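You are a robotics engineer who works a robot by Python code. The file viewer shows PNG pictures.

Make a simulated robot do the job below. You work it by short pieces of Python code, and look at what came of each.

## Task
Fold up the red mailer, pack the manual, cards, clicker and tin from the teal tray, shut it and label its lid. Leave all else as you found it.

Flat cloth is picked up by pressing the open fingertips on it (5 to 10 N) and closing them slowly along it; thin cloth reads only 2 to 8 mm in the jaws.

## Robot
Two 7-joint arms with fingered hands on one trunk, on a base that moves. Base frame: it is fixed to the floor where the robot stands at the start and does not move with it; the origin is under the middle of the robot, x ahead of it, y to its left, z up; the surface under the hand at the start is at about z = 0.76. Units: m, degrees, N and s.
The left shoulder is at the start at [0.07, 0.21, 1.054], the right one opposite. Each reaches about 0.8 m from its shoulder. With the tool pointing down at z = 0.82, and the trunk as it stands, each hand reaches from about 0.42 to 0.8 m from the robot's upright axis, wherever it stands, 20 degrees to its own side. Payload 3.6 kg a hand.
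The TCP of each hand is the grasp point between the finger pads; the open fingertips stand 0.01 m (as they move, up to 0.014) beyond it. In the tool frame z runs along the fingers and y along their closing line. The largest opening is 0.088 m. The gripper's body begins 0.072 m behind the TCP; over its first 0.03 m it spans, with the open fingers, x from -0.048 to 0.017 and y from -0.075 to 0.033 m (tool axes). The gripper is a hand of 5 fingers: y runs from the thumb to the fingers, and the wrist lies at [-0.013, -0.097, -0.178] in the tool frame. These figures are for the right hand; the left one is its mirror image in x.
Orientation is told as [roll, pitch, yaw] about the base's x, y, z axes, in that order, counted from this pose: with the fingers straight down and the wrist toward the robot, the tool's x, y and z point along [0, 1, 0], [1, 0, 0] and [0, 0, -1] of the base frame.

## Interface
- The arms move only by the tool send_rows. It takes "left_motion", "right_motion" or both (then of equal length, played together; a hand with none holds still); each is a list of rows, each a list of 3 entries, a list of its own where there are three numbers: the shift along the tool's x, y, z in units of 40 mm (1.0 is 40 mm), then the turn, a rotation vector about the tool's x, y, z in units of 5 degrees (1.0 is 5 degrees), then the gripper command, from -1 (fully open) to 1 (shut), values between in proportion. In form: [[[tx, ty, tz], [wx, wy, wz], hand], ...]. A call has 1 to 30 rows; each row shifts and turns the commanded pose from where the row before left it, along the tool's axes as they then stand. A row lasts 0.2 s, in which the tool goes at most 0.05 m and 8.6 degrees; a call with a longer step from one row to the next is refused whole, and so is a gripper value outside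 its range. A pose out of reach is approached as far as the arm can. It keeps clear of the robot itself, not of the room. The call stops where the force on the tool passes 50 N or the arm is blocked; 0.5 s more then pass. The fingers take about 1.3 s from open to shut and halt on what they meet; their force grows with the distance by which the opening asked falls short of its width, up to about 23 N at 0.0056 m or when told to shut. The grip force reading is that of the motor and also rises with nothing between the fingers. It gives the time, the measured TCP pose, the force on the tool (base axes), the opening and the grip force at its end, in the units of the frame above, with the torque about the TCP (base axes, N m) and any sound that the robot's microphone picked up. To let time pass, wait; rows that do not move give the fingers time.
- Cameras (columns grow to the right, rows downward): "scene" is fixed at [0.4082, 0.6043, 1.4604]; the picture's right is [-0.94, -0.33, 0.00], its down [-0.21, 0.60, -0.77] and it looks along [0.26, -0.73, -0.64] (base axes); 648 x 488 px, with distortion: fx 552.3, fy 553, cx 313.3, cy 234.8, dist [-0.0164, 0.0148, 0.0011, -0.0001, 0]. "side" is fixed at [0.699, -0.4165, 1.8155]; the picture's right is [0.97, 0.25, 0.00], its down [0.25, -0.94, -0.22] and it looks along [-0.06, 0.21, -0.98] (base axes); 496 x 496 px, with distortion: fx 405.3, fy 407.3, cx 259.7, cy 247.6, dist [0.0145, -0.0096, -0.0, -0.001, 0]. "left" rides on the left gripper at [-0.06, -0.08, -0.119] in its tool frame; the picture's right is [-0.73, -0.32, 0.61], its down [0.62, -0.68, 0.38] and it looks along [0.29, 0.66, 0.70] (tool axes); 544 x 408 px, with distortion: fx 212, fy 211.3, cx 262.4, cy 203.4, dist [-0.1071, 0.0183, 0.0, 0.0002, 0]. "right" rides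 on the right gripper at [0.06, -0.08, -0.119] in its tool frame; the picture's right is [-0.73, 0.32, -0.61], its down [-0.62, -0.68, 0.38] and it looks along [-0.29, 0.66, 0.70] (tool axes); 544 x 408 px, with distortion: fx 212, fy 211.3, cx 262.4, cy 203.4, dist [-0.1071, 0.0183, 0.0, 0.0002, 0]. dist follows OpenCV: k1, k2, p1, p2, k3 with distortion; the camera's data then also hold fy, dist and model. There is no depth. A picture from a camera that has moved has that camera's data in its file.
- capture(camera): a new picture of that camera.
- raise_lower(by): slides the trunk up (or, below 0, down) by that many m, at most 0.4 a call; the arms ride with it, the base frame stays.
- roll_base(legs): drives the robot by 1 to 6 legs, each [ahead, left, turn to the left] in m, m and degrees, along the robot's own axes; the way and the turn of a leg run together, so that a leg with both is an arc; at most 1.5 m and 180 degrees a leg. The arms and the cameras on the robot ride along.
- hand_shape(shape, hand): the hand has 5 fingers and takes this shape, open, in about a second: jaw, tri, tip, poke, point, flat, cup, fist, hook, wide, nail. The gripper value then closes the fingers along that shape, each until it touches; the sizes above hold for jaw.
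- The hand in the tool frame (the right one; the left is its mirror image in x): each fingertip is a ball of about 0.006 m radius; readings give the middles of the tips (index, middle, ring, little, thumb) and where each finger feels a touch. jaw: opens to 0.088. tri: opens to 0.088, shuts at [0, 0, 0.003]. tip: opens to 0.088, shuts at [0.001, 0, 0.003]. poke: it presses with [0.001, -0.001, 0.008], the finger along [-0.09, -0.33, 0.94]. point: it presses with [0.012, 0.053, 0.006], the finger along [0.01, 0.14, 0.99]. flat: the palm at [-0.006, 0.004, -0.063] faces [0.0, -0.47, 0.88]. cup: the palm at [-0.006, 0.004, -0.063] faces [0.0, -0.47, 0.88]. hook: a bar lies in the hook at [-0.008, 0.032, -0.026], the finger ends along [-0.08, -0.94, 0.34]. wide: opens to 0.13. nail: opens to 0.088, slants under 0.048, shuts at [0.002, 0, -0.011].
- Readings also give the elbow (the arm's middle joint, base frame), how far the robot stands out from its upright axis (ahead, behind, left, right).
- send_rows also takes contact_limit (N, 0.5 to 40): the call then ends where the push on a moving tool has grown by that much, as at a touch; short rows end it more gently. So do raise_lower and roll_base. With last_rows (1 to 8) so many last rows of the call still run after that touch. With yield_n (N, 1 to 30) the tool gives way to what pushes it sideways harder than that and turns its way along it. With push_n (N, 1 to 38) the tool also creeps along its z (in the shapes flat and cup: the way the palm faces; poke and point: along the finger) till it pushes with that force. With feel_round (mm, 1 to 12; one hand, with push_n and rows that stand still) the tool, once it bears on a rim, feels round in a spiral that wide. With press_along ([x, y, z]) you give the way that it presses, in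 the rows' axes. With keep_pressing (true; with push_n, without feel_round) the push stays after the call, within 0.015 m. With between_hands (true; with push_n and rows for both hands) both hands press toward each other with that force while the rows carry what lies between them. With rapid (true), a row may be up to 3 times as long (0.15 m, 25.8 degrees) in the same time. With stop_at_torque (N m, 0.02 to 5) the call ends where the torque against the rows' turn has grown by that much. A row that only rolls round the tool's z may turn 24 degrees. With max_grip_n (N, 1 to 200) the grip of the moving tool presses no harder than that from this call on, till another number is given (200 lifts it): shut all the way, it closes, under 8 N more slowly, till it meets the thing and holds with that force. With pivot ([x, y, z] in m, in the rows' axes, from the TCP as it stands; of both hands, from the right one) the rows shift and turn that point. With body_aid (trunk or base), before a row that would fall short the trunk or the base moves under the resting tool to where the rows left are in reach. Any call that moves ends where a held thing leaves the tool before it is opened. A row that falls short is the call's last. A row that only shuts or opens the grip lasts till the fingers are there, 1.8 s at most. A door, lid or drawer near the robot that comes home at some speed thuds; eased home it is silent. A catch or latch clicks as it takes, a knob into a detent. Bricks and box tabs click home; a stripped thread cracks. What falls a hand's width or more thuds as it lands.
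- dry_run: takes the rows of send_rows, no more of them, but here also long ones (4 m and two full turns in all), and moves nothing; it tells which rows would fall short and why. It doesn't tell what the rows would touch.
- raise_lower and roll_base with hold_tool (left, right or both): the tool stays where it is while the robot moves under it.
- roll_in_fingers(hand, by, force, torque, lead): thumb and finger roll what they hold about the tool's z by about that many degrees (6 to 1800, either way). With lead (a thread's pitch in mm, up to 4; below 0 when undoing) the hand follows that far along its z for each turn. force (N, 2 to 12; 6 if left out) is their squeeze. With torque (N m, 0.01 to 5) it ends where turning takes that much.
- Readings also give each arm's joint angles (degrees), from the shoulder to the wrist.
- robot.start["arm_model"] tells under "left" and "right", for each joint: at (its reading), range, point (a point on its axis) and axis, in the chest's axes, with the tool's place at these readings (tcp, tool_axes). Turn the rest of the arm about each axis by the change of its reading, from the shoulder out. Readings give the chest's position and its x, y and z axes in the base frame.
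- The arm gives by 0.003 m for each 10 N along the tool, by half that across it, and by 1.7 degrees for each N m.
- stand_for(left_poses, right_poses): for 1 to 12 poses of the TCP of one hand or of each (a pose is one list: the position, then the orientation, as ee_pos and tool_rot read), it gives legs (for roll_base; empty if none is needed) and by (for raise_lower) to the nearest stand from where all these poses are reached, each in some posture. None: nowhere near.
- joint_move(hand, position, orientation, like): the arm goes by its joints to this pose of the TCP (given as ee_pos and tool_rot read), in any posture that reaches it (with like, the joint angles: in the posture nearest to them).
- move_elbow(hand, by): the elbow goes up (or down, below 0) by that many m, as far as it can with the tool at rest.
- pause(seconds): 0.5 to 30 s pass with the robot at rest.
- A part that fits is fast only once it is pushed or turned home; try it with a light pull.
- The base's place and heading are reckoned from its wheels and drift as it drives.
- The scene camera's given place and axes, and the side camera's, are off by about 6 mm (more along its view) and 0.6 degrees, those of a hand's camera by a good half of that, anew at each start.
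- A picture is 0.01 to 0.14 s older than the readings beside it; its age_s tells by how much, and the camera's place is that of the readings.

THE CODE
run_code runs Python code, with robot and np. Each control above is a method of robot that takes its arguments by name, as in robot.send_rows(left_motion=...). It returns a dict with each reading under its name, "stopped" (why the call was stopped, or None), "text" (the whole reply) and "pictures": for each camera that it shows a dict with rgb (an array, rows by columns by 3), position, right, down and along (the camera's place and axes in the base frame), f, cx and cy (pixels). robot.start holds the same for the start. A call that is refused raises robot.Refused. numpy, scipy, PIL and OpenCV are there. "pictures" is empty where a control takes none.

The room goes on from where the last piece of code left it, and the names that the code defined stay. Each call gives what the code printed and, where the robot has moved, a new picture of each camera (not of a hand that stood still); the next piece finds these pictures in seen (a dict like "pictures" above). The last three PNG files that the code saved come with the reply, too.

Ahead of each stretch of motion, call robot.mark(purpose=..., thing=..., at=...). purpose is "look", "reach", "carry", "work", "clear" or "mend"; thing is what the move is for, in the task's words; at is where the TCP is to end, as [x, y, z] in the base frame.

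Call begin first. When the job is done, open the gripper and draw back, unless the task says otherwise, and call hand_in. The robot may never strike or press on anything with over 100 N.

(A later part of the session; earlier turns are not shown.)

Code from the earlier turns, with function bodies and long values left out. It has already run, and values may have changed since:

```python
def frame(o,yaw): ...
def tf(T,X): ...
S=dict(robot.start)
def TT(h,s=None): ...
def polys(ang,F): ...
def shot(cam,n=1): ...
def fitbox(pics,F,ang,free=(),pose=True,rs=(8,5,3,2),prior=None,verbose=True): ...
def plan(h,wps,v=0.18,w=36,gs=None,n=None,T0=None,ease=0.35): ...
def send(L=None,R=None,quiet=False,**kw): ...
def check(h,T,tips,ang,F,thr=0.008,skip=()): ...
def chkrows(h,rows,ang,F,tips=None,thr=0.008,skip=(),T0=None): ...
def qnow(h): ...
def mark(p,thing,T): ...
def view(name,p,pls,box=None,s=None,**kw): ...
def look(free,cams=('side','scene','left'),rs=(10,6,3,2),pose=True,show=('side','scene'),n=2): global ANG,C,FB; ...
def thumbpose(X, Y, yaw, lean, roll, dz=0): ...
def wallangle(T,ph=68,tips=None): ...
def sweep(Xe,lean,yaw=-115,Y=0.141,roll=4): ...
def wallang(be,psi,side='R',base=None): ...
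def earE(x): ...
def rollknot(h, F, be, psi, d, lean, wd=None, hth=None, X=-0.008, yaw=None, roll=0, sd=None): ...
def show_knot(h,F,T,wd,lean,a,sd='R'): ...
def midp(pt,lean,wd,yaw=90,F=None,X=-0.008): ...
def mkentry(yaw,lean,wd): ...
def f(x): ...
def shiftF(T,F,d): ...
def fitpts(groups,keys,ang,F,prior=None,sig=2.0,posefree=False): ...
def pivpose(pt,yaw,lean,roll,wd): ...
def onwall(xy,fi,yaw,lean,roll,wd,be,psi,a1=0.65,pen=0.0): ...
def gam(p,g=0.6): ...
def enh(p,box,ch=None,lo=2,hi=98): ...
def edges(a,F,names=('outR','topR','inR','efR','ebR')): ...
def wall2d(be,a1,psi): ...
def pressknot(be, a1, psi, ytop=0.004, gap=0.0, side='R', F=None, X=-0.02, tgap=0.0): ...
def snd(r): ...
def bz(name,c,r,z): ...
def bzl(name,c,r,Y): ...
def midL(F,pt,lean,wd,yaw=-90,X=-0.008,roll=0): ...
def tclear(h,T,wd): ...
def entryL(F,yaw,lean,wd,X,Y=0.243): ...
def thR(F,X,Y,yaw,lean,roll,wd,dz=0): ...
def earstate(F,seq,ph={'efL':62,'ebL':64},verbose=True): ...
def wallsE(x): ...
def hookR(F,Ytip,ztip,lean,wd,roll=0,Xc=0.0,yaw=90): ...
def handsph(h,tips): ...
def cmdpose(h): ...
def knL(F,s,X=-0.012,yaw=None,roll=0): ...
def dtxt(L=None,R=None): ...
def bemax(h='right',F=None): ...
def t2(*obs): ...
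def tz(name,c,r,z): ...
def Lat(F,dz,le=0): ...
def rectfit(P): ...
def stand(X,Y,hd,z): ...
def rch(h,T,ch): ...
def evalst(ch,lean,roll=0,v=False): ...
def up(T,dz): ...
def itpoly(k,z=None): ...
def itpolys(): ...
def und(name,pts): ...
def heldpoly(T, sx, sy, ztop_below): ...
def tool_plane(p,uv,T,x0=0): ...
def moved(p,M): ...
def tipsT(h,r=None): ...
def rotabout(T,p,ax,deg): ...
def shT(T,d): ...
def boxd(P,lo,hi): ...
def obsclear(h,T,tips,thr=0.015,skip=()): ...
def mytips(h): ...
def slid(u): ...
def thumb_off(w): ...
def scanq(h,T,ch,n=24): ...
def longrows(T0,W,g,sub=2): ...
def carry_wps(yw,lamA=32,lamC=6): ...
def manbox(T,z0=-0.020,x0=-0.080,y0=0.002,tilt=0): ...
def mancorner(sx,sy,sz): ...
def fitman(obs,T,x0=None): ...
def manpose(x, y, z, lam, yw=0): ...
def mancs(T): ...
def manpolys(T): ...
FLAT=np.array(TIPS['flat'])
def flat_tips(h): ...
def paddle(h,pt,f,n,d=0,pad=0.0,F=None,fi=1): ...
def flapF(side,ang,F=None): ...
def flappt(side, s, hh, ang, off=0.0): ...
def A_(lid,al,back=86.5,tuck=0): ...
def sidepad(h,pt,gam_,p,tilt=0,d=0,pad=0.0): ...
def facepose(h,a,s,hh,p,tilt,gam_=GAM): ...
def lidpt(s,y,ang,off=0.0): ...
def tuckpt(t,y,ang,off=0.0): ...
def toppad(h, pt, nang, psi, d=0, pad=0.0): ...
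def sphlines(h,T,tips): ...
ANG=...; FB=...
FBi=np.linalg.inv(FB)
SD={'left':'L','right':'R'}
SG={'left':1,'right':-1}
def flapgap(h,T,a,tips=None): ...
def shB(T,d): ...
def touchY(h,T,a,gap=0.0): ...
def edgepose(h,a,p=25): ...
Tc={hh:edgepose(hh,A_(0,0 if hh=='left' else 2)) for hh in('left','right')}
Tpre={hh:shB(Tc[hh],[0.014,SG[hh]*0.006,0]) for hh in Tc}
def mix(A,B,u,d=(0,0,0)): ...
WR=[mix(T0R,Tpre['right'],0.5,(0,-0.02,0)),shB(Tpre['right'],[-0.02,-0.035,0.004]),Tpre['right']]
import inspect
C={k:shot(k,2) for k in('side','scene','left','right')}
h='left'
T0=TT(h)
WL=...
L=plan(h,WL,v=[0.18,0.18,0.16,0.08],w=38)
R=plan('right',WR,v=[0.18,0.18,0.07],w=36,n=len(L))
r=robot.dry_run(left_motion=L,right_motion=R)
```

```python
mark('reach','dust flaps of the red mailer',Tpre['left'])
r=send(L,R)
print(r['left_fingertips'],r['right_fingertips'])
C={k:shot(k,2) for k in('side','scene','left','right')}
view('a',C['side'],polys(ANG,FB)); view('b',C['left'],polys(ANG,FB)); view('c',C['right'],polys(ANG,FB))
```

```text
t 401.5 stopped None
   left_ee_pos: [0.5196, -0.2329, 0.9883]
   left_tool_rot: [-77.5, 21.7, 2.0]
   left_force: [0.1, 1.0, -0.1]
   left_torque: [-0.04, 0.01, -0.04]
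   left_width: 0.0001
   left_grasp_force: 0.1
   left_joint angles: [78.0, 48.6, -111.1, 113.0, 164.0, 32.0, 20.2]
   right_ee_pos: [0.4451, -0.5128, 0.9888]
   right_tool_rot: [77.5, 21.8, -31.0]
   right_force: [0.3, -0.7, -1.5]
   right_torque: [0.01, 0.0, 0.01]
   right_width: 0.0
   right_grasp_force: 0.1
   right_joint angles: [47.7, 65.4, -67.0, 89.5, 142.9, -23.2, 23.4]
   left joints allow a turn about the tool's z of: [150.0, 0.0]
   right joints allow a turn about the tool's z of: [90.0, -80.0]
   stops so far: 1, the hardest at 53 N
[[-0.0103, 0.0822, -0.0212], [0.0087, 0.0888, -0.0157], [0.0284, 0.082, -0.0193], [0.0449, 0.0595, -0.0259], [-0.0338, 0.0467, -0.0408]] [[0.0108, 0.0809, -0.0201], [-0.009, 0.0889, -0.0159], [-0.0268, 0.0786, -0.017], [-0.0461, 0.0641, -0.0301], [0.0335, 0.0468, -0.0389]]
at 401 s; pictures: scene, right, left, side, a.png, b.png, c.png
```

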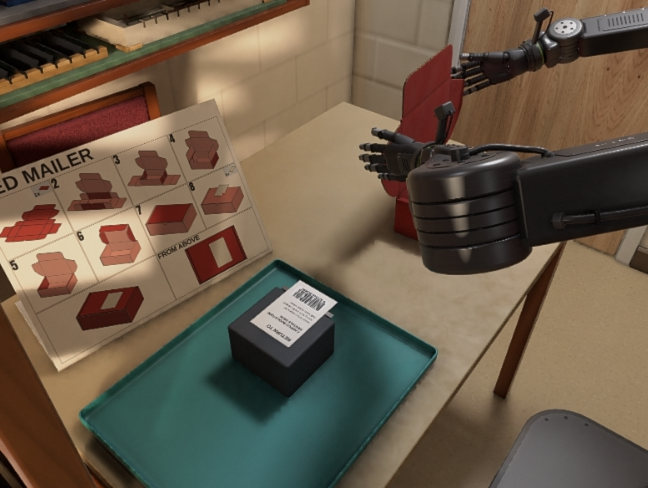

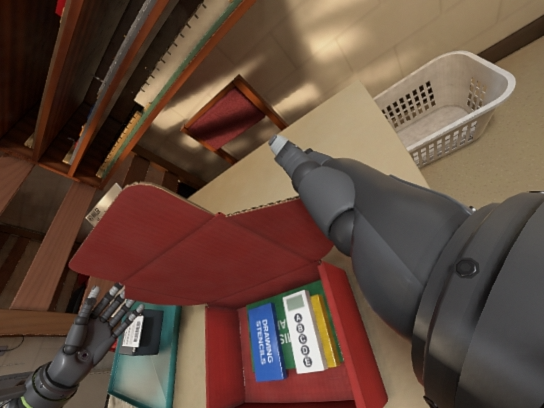

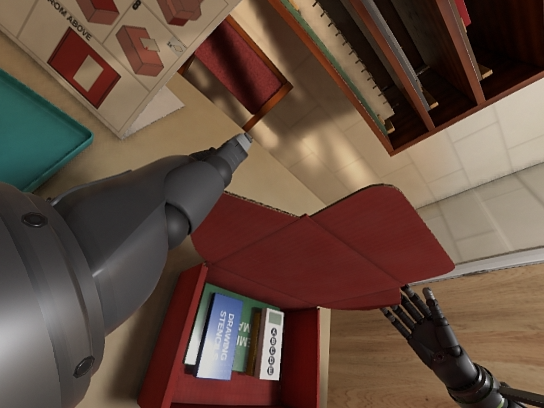

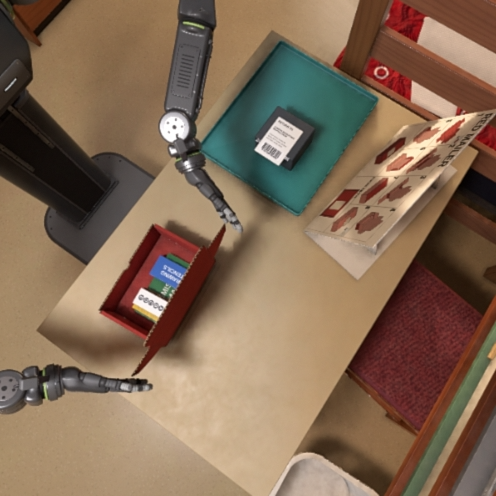

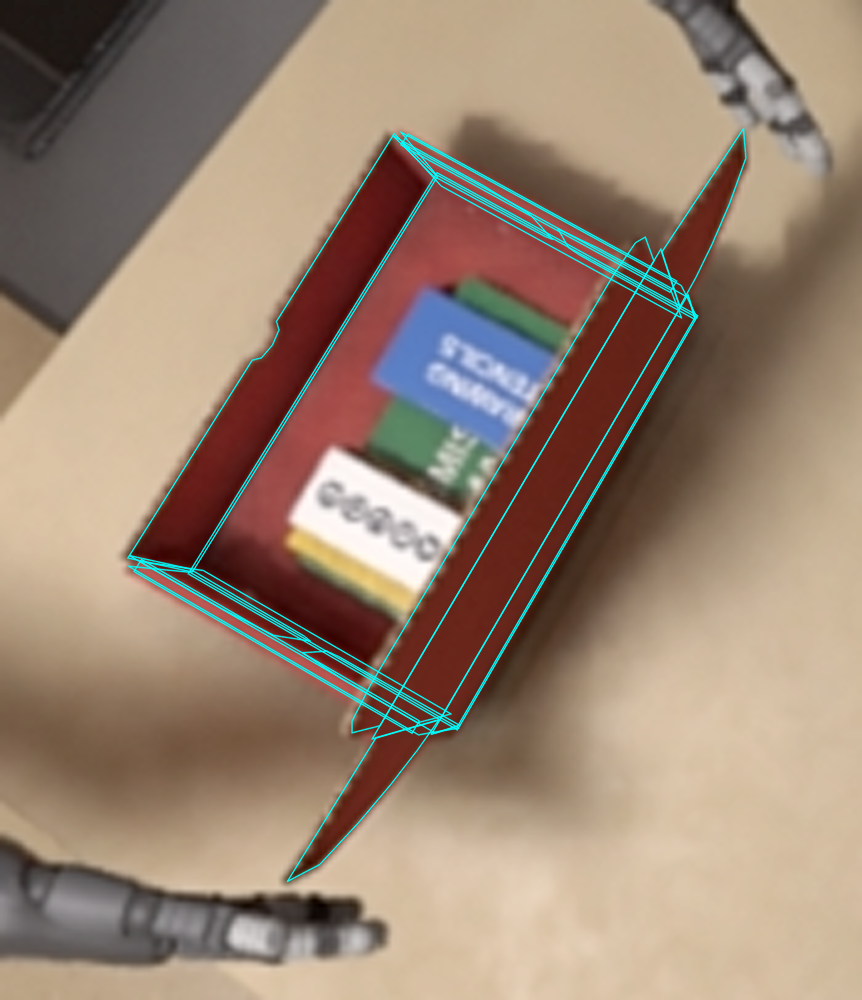

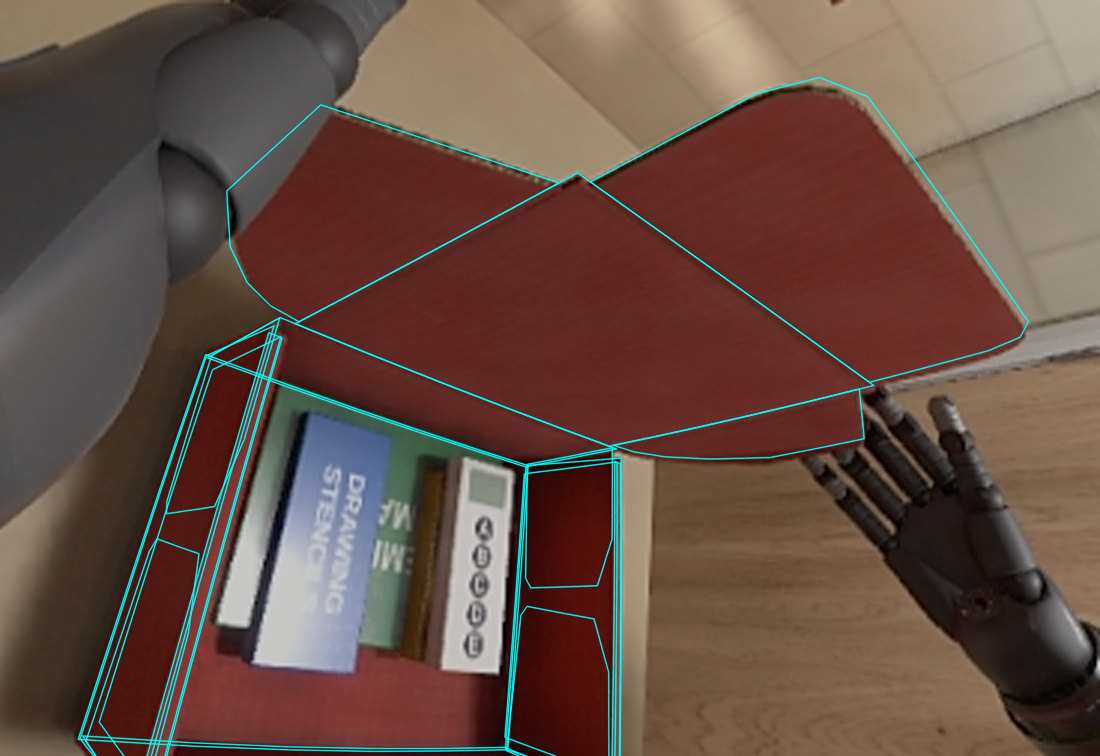

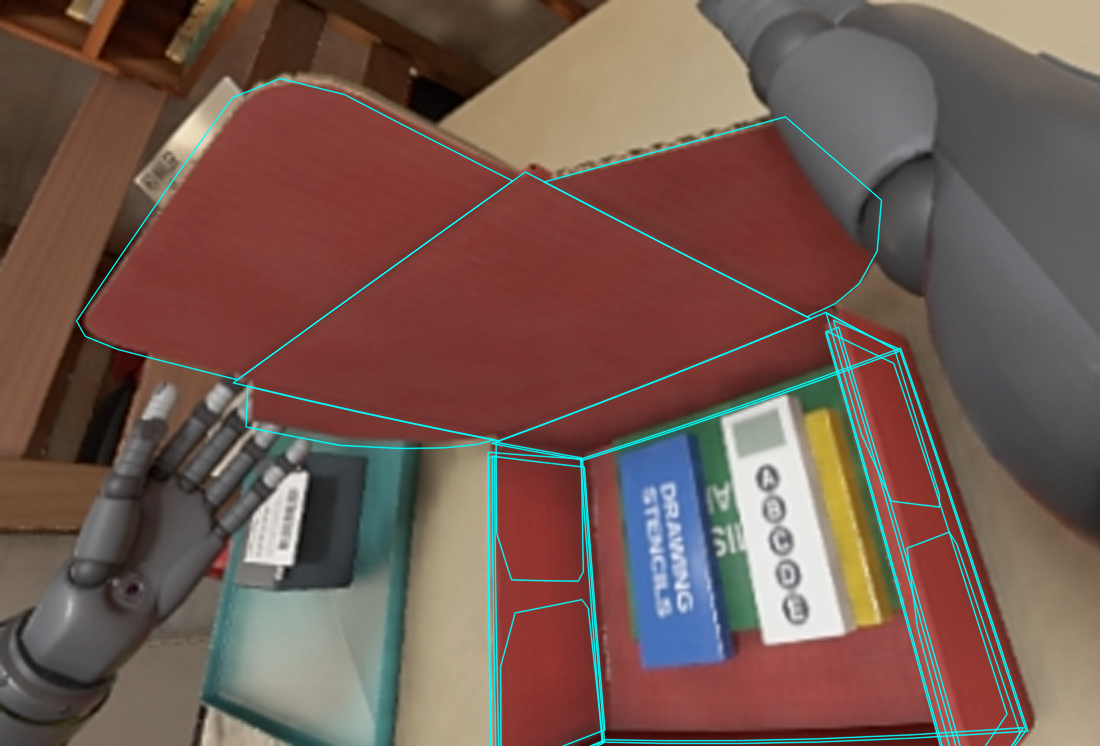

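```python
FB0=FB.copy(); ANG0=dict(ANG)
look(['lid','dustL','dustR','back','tuck'],cams=('side','left','right'),rs=(5,3,2),show=())
print({k:round(float(ANG[k]),1) for k in('lid','dustL','dustR','back','tuck')}); print(np.round(np.linalg.inv(FB0)@FB,4))
for h in('left','right'):
    print(h,flapgap(h,TT(h),ANG,tips=FLAT))
    for al in (0,10,20,30,40,50,62,70):
        a=A_(0,al,back=float(ANG['back']))
        T=edgepose(h,a); print(al,np.round((FBi@T)[:3,3],4),flapgap(h,T,a)[1],check(h,T,FLAT,a,FB,thr=0.006,skip=('dust'+SD[h],)))
    for al in (62,70,80,90,97):
        a=A_(0,al,back=float(ANG['back']))
        T=facepose(h,a,0.111,0.043,25,0); print('face',al,np.round((FBi@T)[:3,3],4),flapgap(h,T,a),check(h,T,FLAT,a,FB,thr=0.006,skip=('dust'+SD[h],)))
print(robot.start['arm_model']['left'])
```

```text
fit n [196, 105, 153] mad 0.61 pos [ 0.4279 -0.3642  0.7625] yaw -14.48 {'front': 87.2, 'back': 87.2, 'lid': -0.9, 'dustR': 8.3, 'ebR': 90.0, 'efR': 90.0, 'efL': 90.0, 'ebL': 90.0, 'outR': 88.4, 'topR': 90.0, 'inR': 90.0, 'outL': 89.0, 'topL': 90.0, 'inL': 90.0, 'dustL': -0.6, 'tuck': 8.9}
{'lid': -0.9, 'dustL': -0.6, 'dustR': 8.3, 'back': 87.2, 'tuck': 8.9}
[[ 1.      0.0008  0.      0.0044]
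 [-0.0008  1.      0.     -0.0044]
 [ 0.      0.      1.      0.    ]
 [ 0.      0.      0.      1.    ]]
left (np.float64(0.013037972100461646), 'ring')
0 [0.0494 0.1354 0.2256] ring {}
10 [0.0376 0.1343 0.2261] ring {}
20 [0.0261 0.1313 0.2267] ring {}
30 [0.0153 0.1263 0.2272] ring {}
40 [0.0055 0.1195 0.2277] ring {}
50 [-0.003   0.1112  0.2281] ring {}
62 [-0.0111  0.0995  0.2285] ring {}
70 [-0.0151  0.0922  0.2287] middle {}
face 62 [-0.0174  0.112   0.2283] (np.float64(0.0003000000000000563), 'middle') {}
face 70 [-0.0208  0.107   0.2285] (np.float64(0.0002999999999999626), 'middle') {}
face 80 [-0.024   0.1001  0.2286] (np.float64(0.00029999999999997303), 'middle') {}
face 90 [-0.026   0.0927  0.2287] (np.float64(0.0003000000000000216), 'middle') {}
face 97 [-0.0266  0.0874  0.2288] (np.float64(0.00030000000000001293), 'middle') {}
right (np.float64(0.004463506511432445), 'little')
0 [ 0.0492 -0.1442  0.2256] ring {}
10 [ 0.0374 -0.1431  0.2261] ring {}
20 [ 0.0259 -0.14    0.2267] ring {}
30 [ 0.0151 -0.135   0.2272] ring {}
40 [ 0.0053 -0.1282  0.2277] ring {}
50 [-0.0032 -0.1199  0.2281] ring {}
62 [-0.0113 -0.1082  0.2285] ring {}
70 [-0.0153 -0.1008  0.2287] middle {}
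face 62 [-0.0176 -0.1207  0.2283] (np.float64(0.000300000000000032), 'middle') {}
face 70 [-0.021  -0.1156  0.2285] (np.float64(0.0002999999999999765), 'middle') {}
face 80 [-0.0242 -0.1087  0.2286] (np.float64(0.00029999999999998864), 'middle') {}
face 90 [-0.0261 -0.1014  0.2287] (np.float64(0.0003000000000000216), 'middle') {}
face 97 [-0.0267 -0.0961  0.2288] (np.float64(0.0002999999999999973), 'middle') {}
{'at': [120.81, 1.71, -97.39, 71.66, 86.4, -80.85, 70.67], 'range': [[-66.0, 170.0], [-23.0, 147.0], [-147.0, 147.0], [2.0, 144.0], [-164.0, 164.0], [-81.0, 81.0], [-172.0, 172.0]], 'point': [[0.0676, 0.144, 0.0001], [0.0676, 0.212, 0.0], [0.1465, 0.2148, 0.0473], [0.3333, 0.1925, 0.1549], [0.3894, 0.1156, 0.1767], [0.46, -0.0688, 0.1911], [0.4933, -0.0689, 0.1473]], 'axis': [[0.0, -1.0, 0.0016], [-0.5141, 0.0014, 0.8577], [-0.8573, -0.0306, -0.5138], [0.5065, 0.1273, -0.8528], [-0.3567, 0.9314, -0.0728], [-0.7516, -0.3324, -0.5698], [-0.6045, 0.0015, 0.7966]], 'slides': [False, False, False, False, False, False, False], 'tcp': [0.5575, -0.0818, 0.0137], 'tool_axes': [[-0.0003, 1.0, -0.0022], [1.0, 0.0003, 0.0034], [0.0034, -0.0022, -1.0]]}
at 401 s; pictures: none, as the robot has not moved
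```

```python
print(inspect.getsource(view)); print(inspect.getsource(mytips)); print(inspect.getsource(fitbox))
def hp(h):
    T=TT(h); return tf(T,np.array(S[h+'_fingertips']))
def cross(p,d=0.004): return [np.array([p-e*d,p+e*d]) for e in np.eye(3)]
X_=[c for h in('left','right') for p in hp(h) for c in cross(p)]
view('a',C['side'],polys(ANG,FB)+X_); view('b',C['left'],polys(ANG,FB)+[c for p in hp('right') for c in cross(p)]); view('c',C['right'],polys(ANG,FB)+[c for p in hp('left') for c in cross(p)])
```

```text
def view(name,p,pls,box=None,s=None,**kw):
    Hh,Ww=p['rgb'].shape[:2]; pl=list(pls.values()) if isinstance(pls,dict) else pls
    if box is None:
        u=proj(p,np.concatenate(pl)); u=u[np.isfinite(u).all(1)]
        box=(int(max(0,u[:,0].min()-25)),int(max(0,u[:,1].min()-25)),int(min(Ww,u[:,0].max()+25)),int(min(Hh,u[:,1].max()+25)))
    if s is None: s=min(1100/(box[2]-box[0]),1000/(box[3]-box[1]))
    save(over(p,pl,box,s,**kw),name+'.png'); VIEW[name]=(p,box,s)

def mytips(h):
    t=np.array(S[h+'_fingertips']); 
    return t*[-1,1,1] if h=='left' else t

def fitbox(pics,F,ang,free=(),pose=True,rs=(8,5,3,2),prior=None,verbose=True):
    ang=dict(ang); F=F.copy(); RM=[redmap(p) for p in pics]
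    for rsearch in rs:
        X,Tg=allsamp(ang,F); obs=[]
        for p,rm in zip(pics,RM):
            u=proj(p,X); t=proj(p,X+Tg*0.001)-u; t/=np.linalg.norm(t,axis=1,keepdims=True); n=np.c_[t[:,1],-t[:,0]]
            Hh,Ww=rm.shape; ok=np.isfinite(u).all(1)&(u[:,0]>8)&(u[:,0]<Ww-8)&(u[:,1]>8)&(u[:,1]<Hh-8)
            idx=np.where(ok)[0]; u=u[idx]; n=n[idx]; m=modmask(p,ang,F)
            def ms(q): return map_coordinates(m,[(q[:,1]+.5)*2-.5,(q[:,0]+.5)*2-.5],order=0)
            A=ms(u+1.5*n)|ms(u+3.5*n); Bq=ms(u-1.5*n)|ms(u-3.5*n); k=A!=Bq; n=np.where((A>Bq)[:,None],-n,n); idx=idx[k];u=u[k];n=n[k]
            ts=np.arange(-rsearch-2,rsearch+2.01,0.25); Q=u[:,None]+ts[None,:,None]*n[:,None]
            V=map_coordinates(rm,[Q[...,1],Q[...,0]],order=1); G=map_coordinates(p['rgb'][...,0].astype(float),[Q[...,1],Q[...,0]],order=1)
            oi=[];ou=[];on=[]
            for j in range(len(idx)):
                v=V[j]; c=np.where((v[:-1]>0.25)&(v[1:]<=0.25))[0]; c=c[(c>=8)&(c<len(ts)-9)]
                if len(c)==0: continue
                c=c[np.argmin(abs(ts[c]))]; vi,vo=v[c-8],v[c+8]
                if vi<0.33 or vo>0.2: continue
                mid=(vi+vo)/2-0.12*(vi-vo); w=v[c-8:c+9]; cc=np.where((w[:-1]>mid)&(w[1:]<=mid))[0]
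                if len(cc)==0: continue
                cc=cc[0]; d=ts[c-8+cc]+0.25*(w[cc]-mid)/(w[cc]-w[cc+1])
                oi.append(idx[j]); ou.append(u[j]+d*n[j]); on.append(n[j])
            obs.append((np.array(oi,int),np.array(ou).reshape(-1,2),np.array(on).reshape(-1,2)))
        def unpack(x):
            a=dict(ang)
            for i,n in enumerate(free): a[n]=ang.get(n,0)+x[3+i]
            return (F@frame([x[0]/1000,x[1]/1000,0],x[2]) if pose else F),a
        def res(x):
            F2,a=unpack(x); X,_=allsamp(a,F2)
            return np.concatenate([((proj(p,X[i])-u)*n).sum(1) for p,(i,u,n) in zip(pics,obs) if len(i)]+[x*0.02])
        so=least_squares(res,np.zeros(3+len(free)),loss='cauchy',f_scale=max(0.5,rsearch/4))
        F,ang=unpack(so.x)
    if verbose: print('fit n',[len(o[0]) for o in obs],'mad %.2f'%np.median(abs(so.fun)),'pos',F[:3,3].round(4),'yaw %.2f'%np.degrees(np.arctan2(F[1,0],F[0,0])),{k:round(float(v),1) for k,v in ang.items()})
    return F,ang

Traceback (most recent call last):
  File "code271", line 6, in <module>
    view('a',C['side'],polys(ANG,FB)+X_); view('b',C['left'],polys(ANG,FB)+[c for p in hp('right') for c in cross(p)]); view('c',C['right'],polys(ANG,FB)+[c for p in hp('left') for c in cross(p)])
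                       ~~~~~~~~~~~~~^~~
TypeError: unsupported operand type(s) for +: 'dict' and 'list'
at 401 s; pictures: none, as the robot has not moved
```

```python
PL=list(polys(ANG,FB).values())
view('a',C['side'],PL+X_); view('b',C['left'],PL+[c for p in hp('right') for c in cross(p)]); view('c',C['right'],PL+[c for p in hp('left') for c in cross(p)])
```

```text
at 401 s; pictures: a.png, b.png, c.png
```

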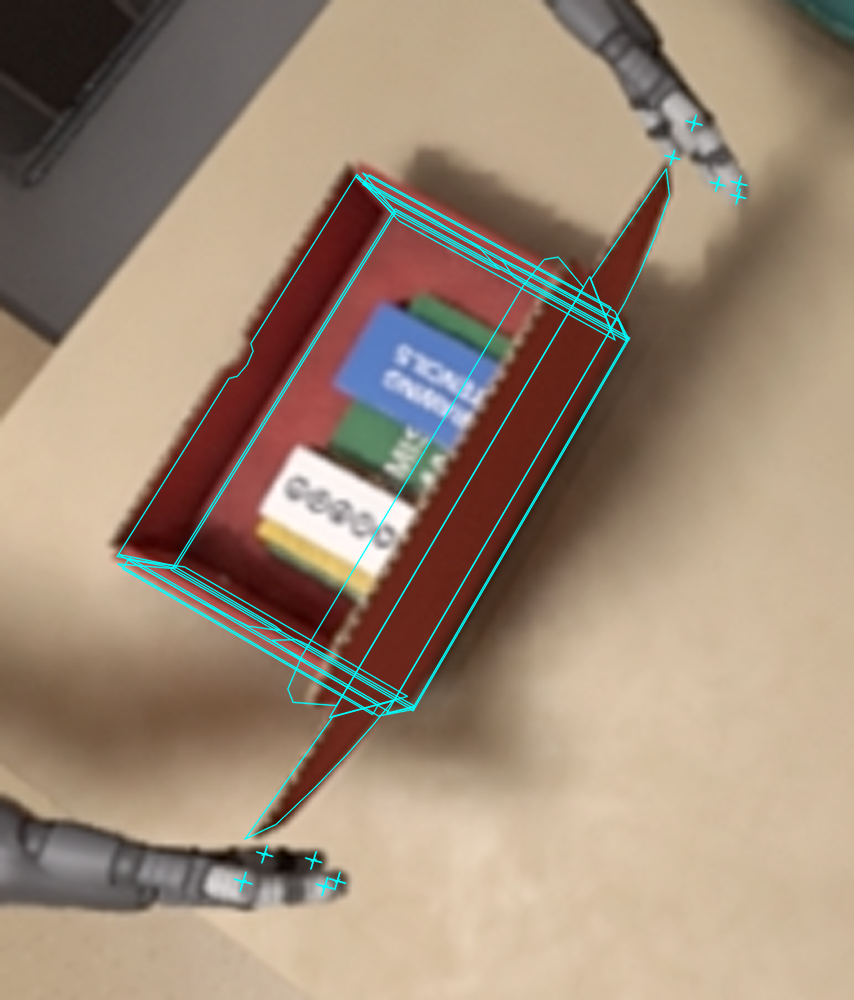

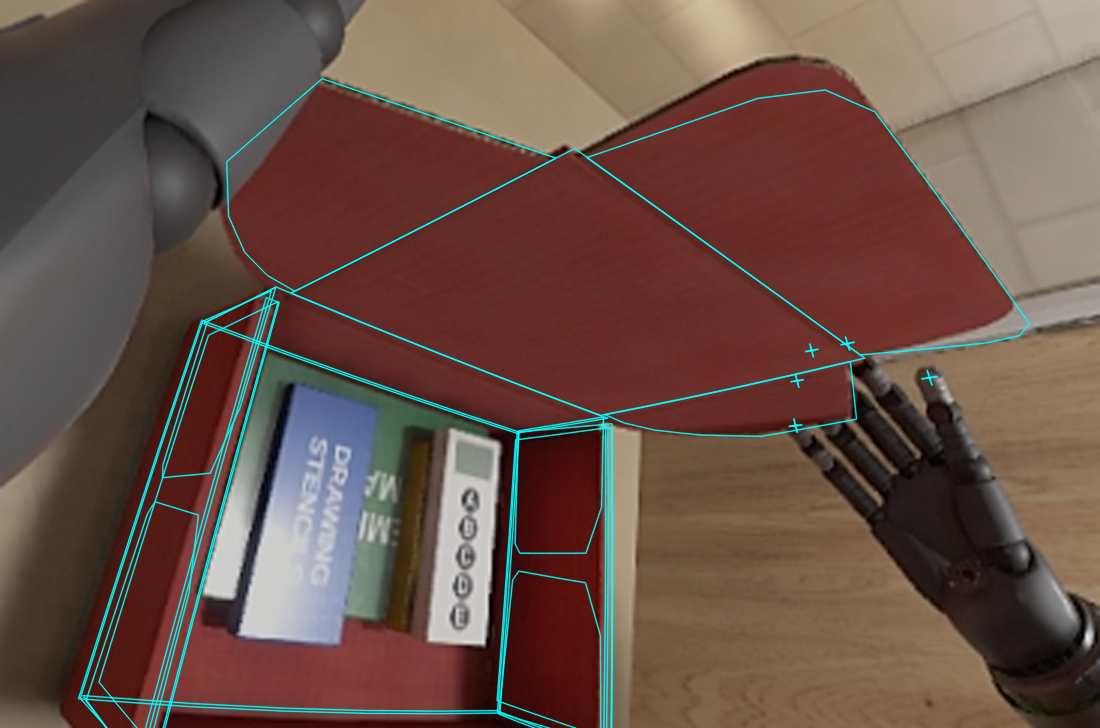

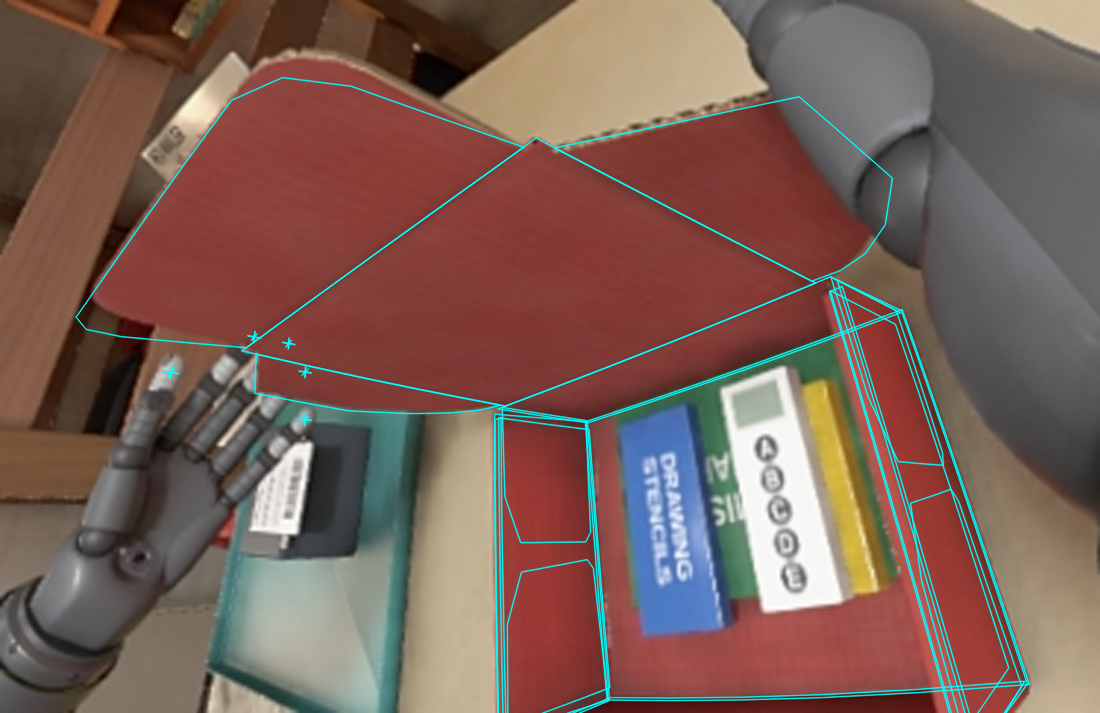

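```python
FB=FB0.copy(); ANG=dict(ANG0); FBi=np.linalg.inv(FB)
bk=86.0
def stage(h):
    W1=[edgepose(h,A_(0,2,bk)), shB(edgepose(h,A_(0,2,bk)),[-0.020,-SG[h]*0.001,0.001]), edgepose(h,A_(2,32,bk))]
    W2=[edgepose(h,A_(2,al,bk)) for al in (45,58)]+[mix(edgepose(h,A_(2,70,bk)),facepose(h,A_(2,76,bk),0.111,0.043,25,0),0.6)]+[facepose(h,A_(2,al,bk),0.111,0.043,25,0) for al in (88,97)]
    W3=[facepose(h,A_(l,97,88),0.110,0.043,p,t) for l,p,t in((15,28,3),(30,36,8),(45,44,12),(58,50,15))]
    return W1,W2,W3
ST={h:stage(h) for h in('left','right')}
for h in ST:
    print(h); 
    for w in sum(ST[h],[]): print(np.round((FBi@w)[:3,3],4),end=' ')
    print()
L=plan('left',sum(ST['left'],[]),n=30); R=plan('right',sum(ST['right'],[]),n=30)
print(robot.dry_run(left_motion=L,right_motion=R)['text'])
```

```text
left
[0.0467 0.1394 0.2255] [0.0267 0.1384 0.2265] [0.0086 0.1296 0.2268] [-0.0035  0.1201  0.2272] [-0.0133  0.1081  0.2276] [-0.0243  0.103   0.2279] [-0.0301  0.0985  0.2281] [-0.031   0.0918  0.2281] [-0.0579  0.0908  0.2188] [-0.0717  0.0879  0.2095] [-0.0783  0.0846  0.1924] [-0.0783  0.0818  0.1723] 
right
[ 0.0467 -0.1394  0.2255] [ 0.0267 -0.1384  0.2265] [ 0.0086 -0.1296  0.2268] [-0.0035 -0.1201  0.2272] [-0.0133 -0.1081  0.2276] [-0.0243 -0.103   0.2279] [-0.0301 -0.0985  0.2281] [-0.031  -0.0918  0.2281] [-0.0579 -0.0908  0.2188] [-0.0717 -0.0879  0.2095] [-0.0783 -0.0846  0.1924] [-0.0783 -0.0818  0.1723] 
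every row is in reach
left fingertips at the last pose, as now bent (base frame): [[0.434, -0.238, 0.886], [0.424, -0.238, 0.867], [0.406, -0.229, 0.861], [0.38, -0.22, 0.869], [0.433, -0.228, 0.93]]
right fingertips at the last pose, as now bent (base frame): [[0.376, -0.468, 0.885], [0.367, -0.465, 0.867], [0.347, -0.46, 0.863], [0.32, -0.465, 0.866], [0.37, -0.476, 0.93]]
at 401 s; pictures: scene, side
```

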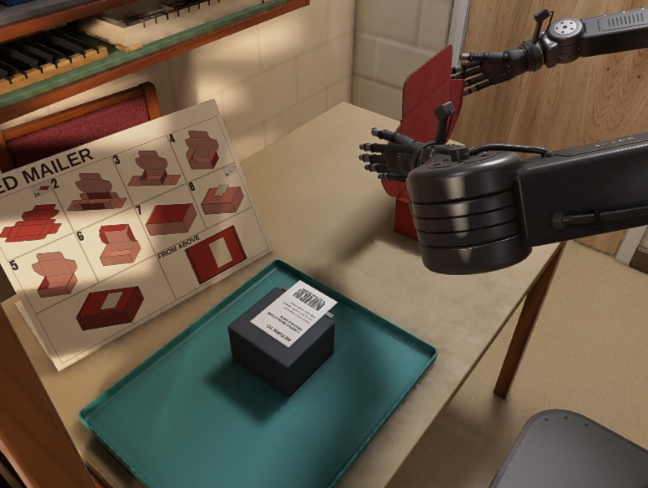

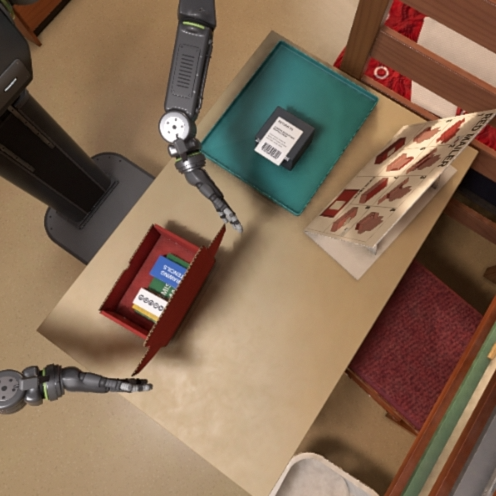

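```python
L=plan('left',ST['left'][0],v=0.04); R=plan('right',ST['right'][0],v=0.04,n=len(L))
print(len(L),dtxt(L,R))
mark('work','dust flaps of the red mailer',ST['left'][0][-1])
r=send(L,R); print([l for l in r['text'].split('\n') if 'touch' in l or 'feel' in l])
C={k:shot(k,2) for k in('side','scene','left','right')}
a=A_(2,32,bk)
view('a',C['side'],polys(a,FB)); view('b',C['left'],polys(a,FB)); view('c',C['right'],polys(a,FB))
```

```text
9 every row is in reach
t 403.9 stopped None
   left_ee_pos: [0.4677, -0.235, 0.9891]
   left_tool_rot: [-77.6, 21.9, 2.5]
   left_force: [1.7, 3.2, -0.4]
   left_torque: [0.13, -0.06, 0.14]
   left_width: 0.0001
   left_grasp_force: 0.2
   left_touch: [-, [0.0103, 0.0696, -0.0271], [0.0286, 0.0784, -0.0228], -, -]
   left_joint angles: [77.3, 48.5, -113.3, 123.0, 163.5, 42.8, 19.3]
   right_ee_pos: [0.4019, -0.4891, 0.9899]
   right_tool_rot: [77.3, 21.8, -31.5]
   right_force: [0.6, -3.9, 0.3]
   right_torque: [-0.13, 0.01, -0.17]
   right_width: 0.0
   right_grasp_force: 0.1
   right_touch: [-, [-0.0089, 0.0643, -0.0349], [-0.0274, 0.0724, -0.03], -, -]
   right_joint angles: [41.2, 73.5, -65.0, 102.8, 144.4, -16.3, 22.4]
   left joints allow a turn about the tool's z of: [290.0, 0.0]
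   right joints allow a turn about the tool's z of: [100.0, -90.0]
   stops so far: 1, the hardest at 53 N
['left_touch: [-, [0.0103, 0.0696, -0.0271], [0.0286, 0.0784, -0.0228], -, -]', 'right_touch: [-, [-0.0089, 0.0643, -0.0349], [-0.0274, 0.0724, -0.03], -, -]']
at 404 s; pictures: scene, right, left, side, a.png, b.png, c.png
```

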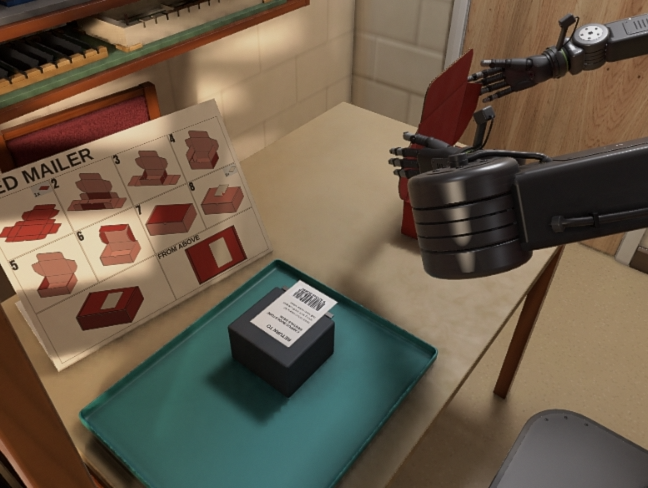

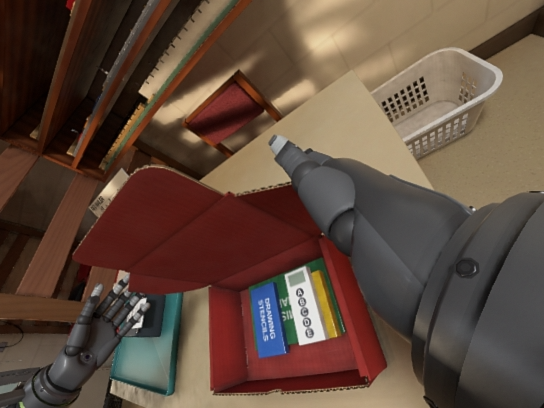

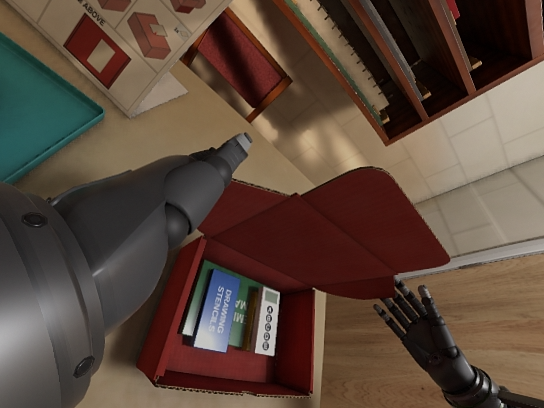

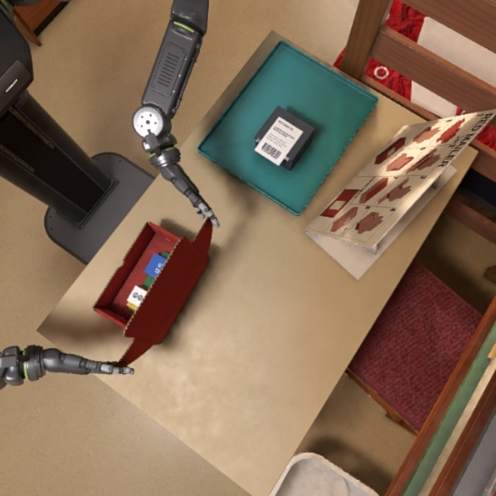

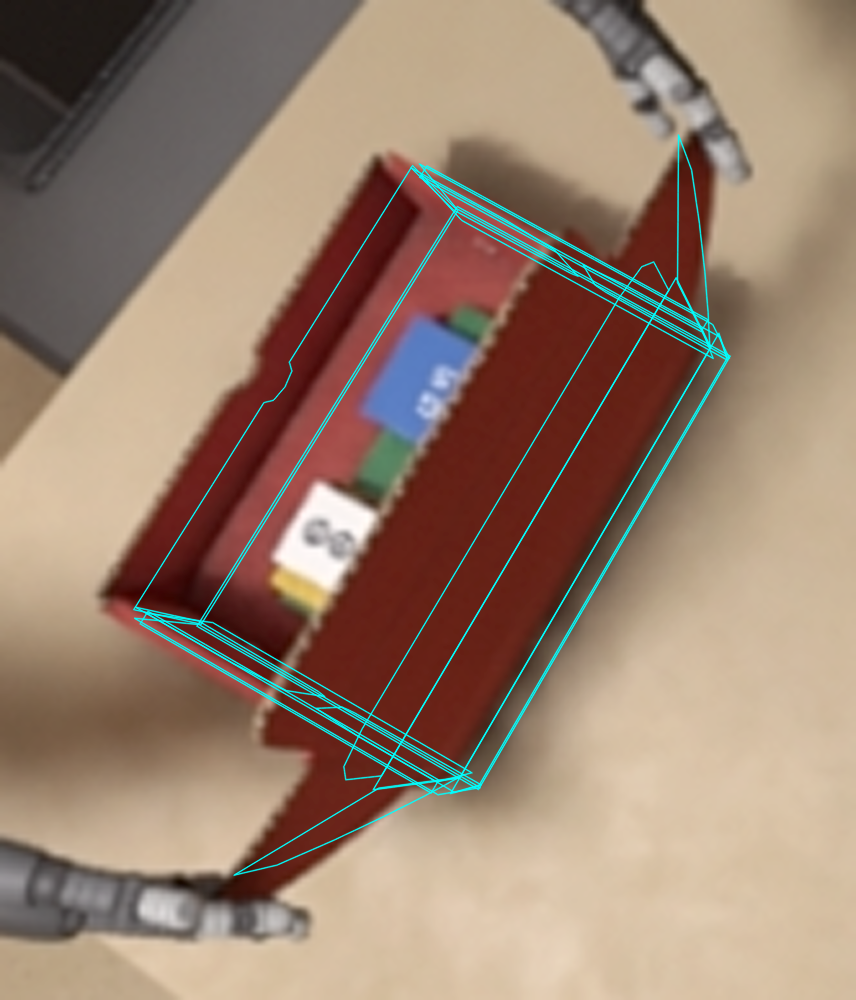

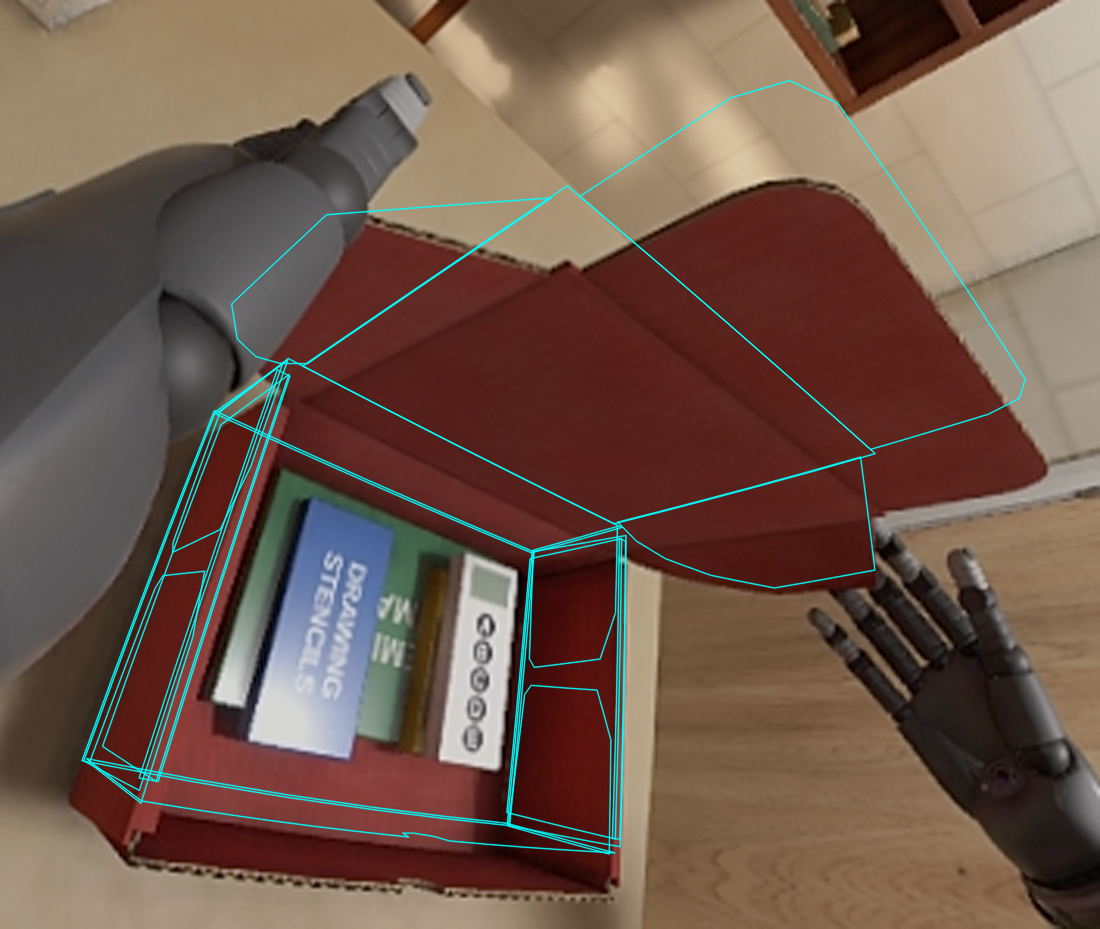

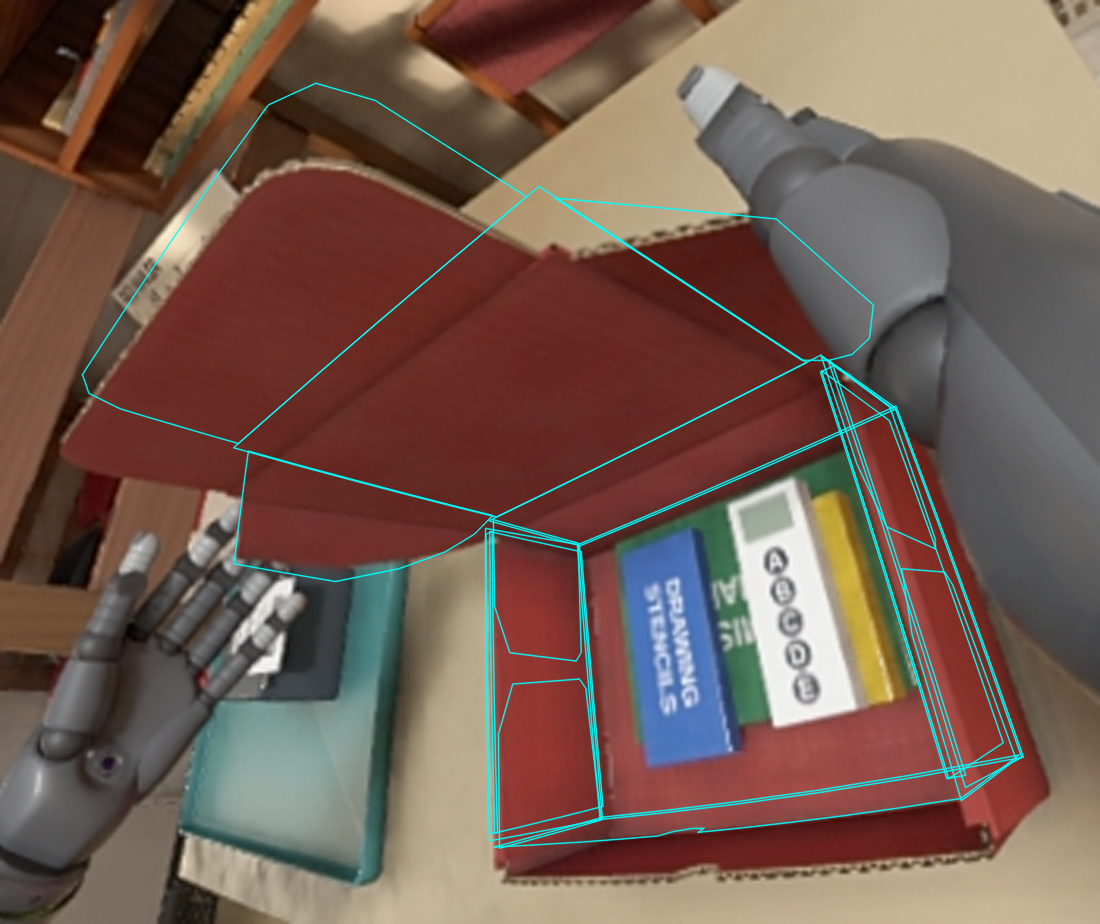

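```python
r=robot.pause(seconds=0.5) if False else None
F1=FB@frame([-0.015,0,0],0); a=A_(8,10,86); 
F1,a=fitbox([C[k] for k in('side','left','right')],F1,a,free=['lid','dustL','dustR'],rs=(8,5,3,2))
print(np.round(FBi@F1,4))
view('a',C['side'],polys(a,F1)); view('b',C['left'],polys(a,F1)); view('c',C['right'],polys(a,F1))
```

```text
fit n [246, 110, 169] mad 0.60 pos [ 0.4111 -0.3595  0.7625] yaw -14.98 {'front': 87.2, 'back': 86.0, 'lid': 7.3, 'dustR': 13.0, 'ebR': 90.0, 'efR': 90.0, 'efL': 90.0, 'ebL': 90.0, 'outR': 88.4, 'topR': 90.0, 'inR': 90.0, 'outL': 89.0, 'topL': 90.0, 'inL': 90.0, 'dustL': 8.4, 'tuck': 0.0}
[[ 1.      0.0094  0.     -0.0132]
 [-0.0094  1.      0.     -0.004 ]
 [ 0.      0.      1.      0.    ]
 [ 0.      0.      0.      1.    ]]
at 404 s; pictures: a.png, b.png, c.png
```

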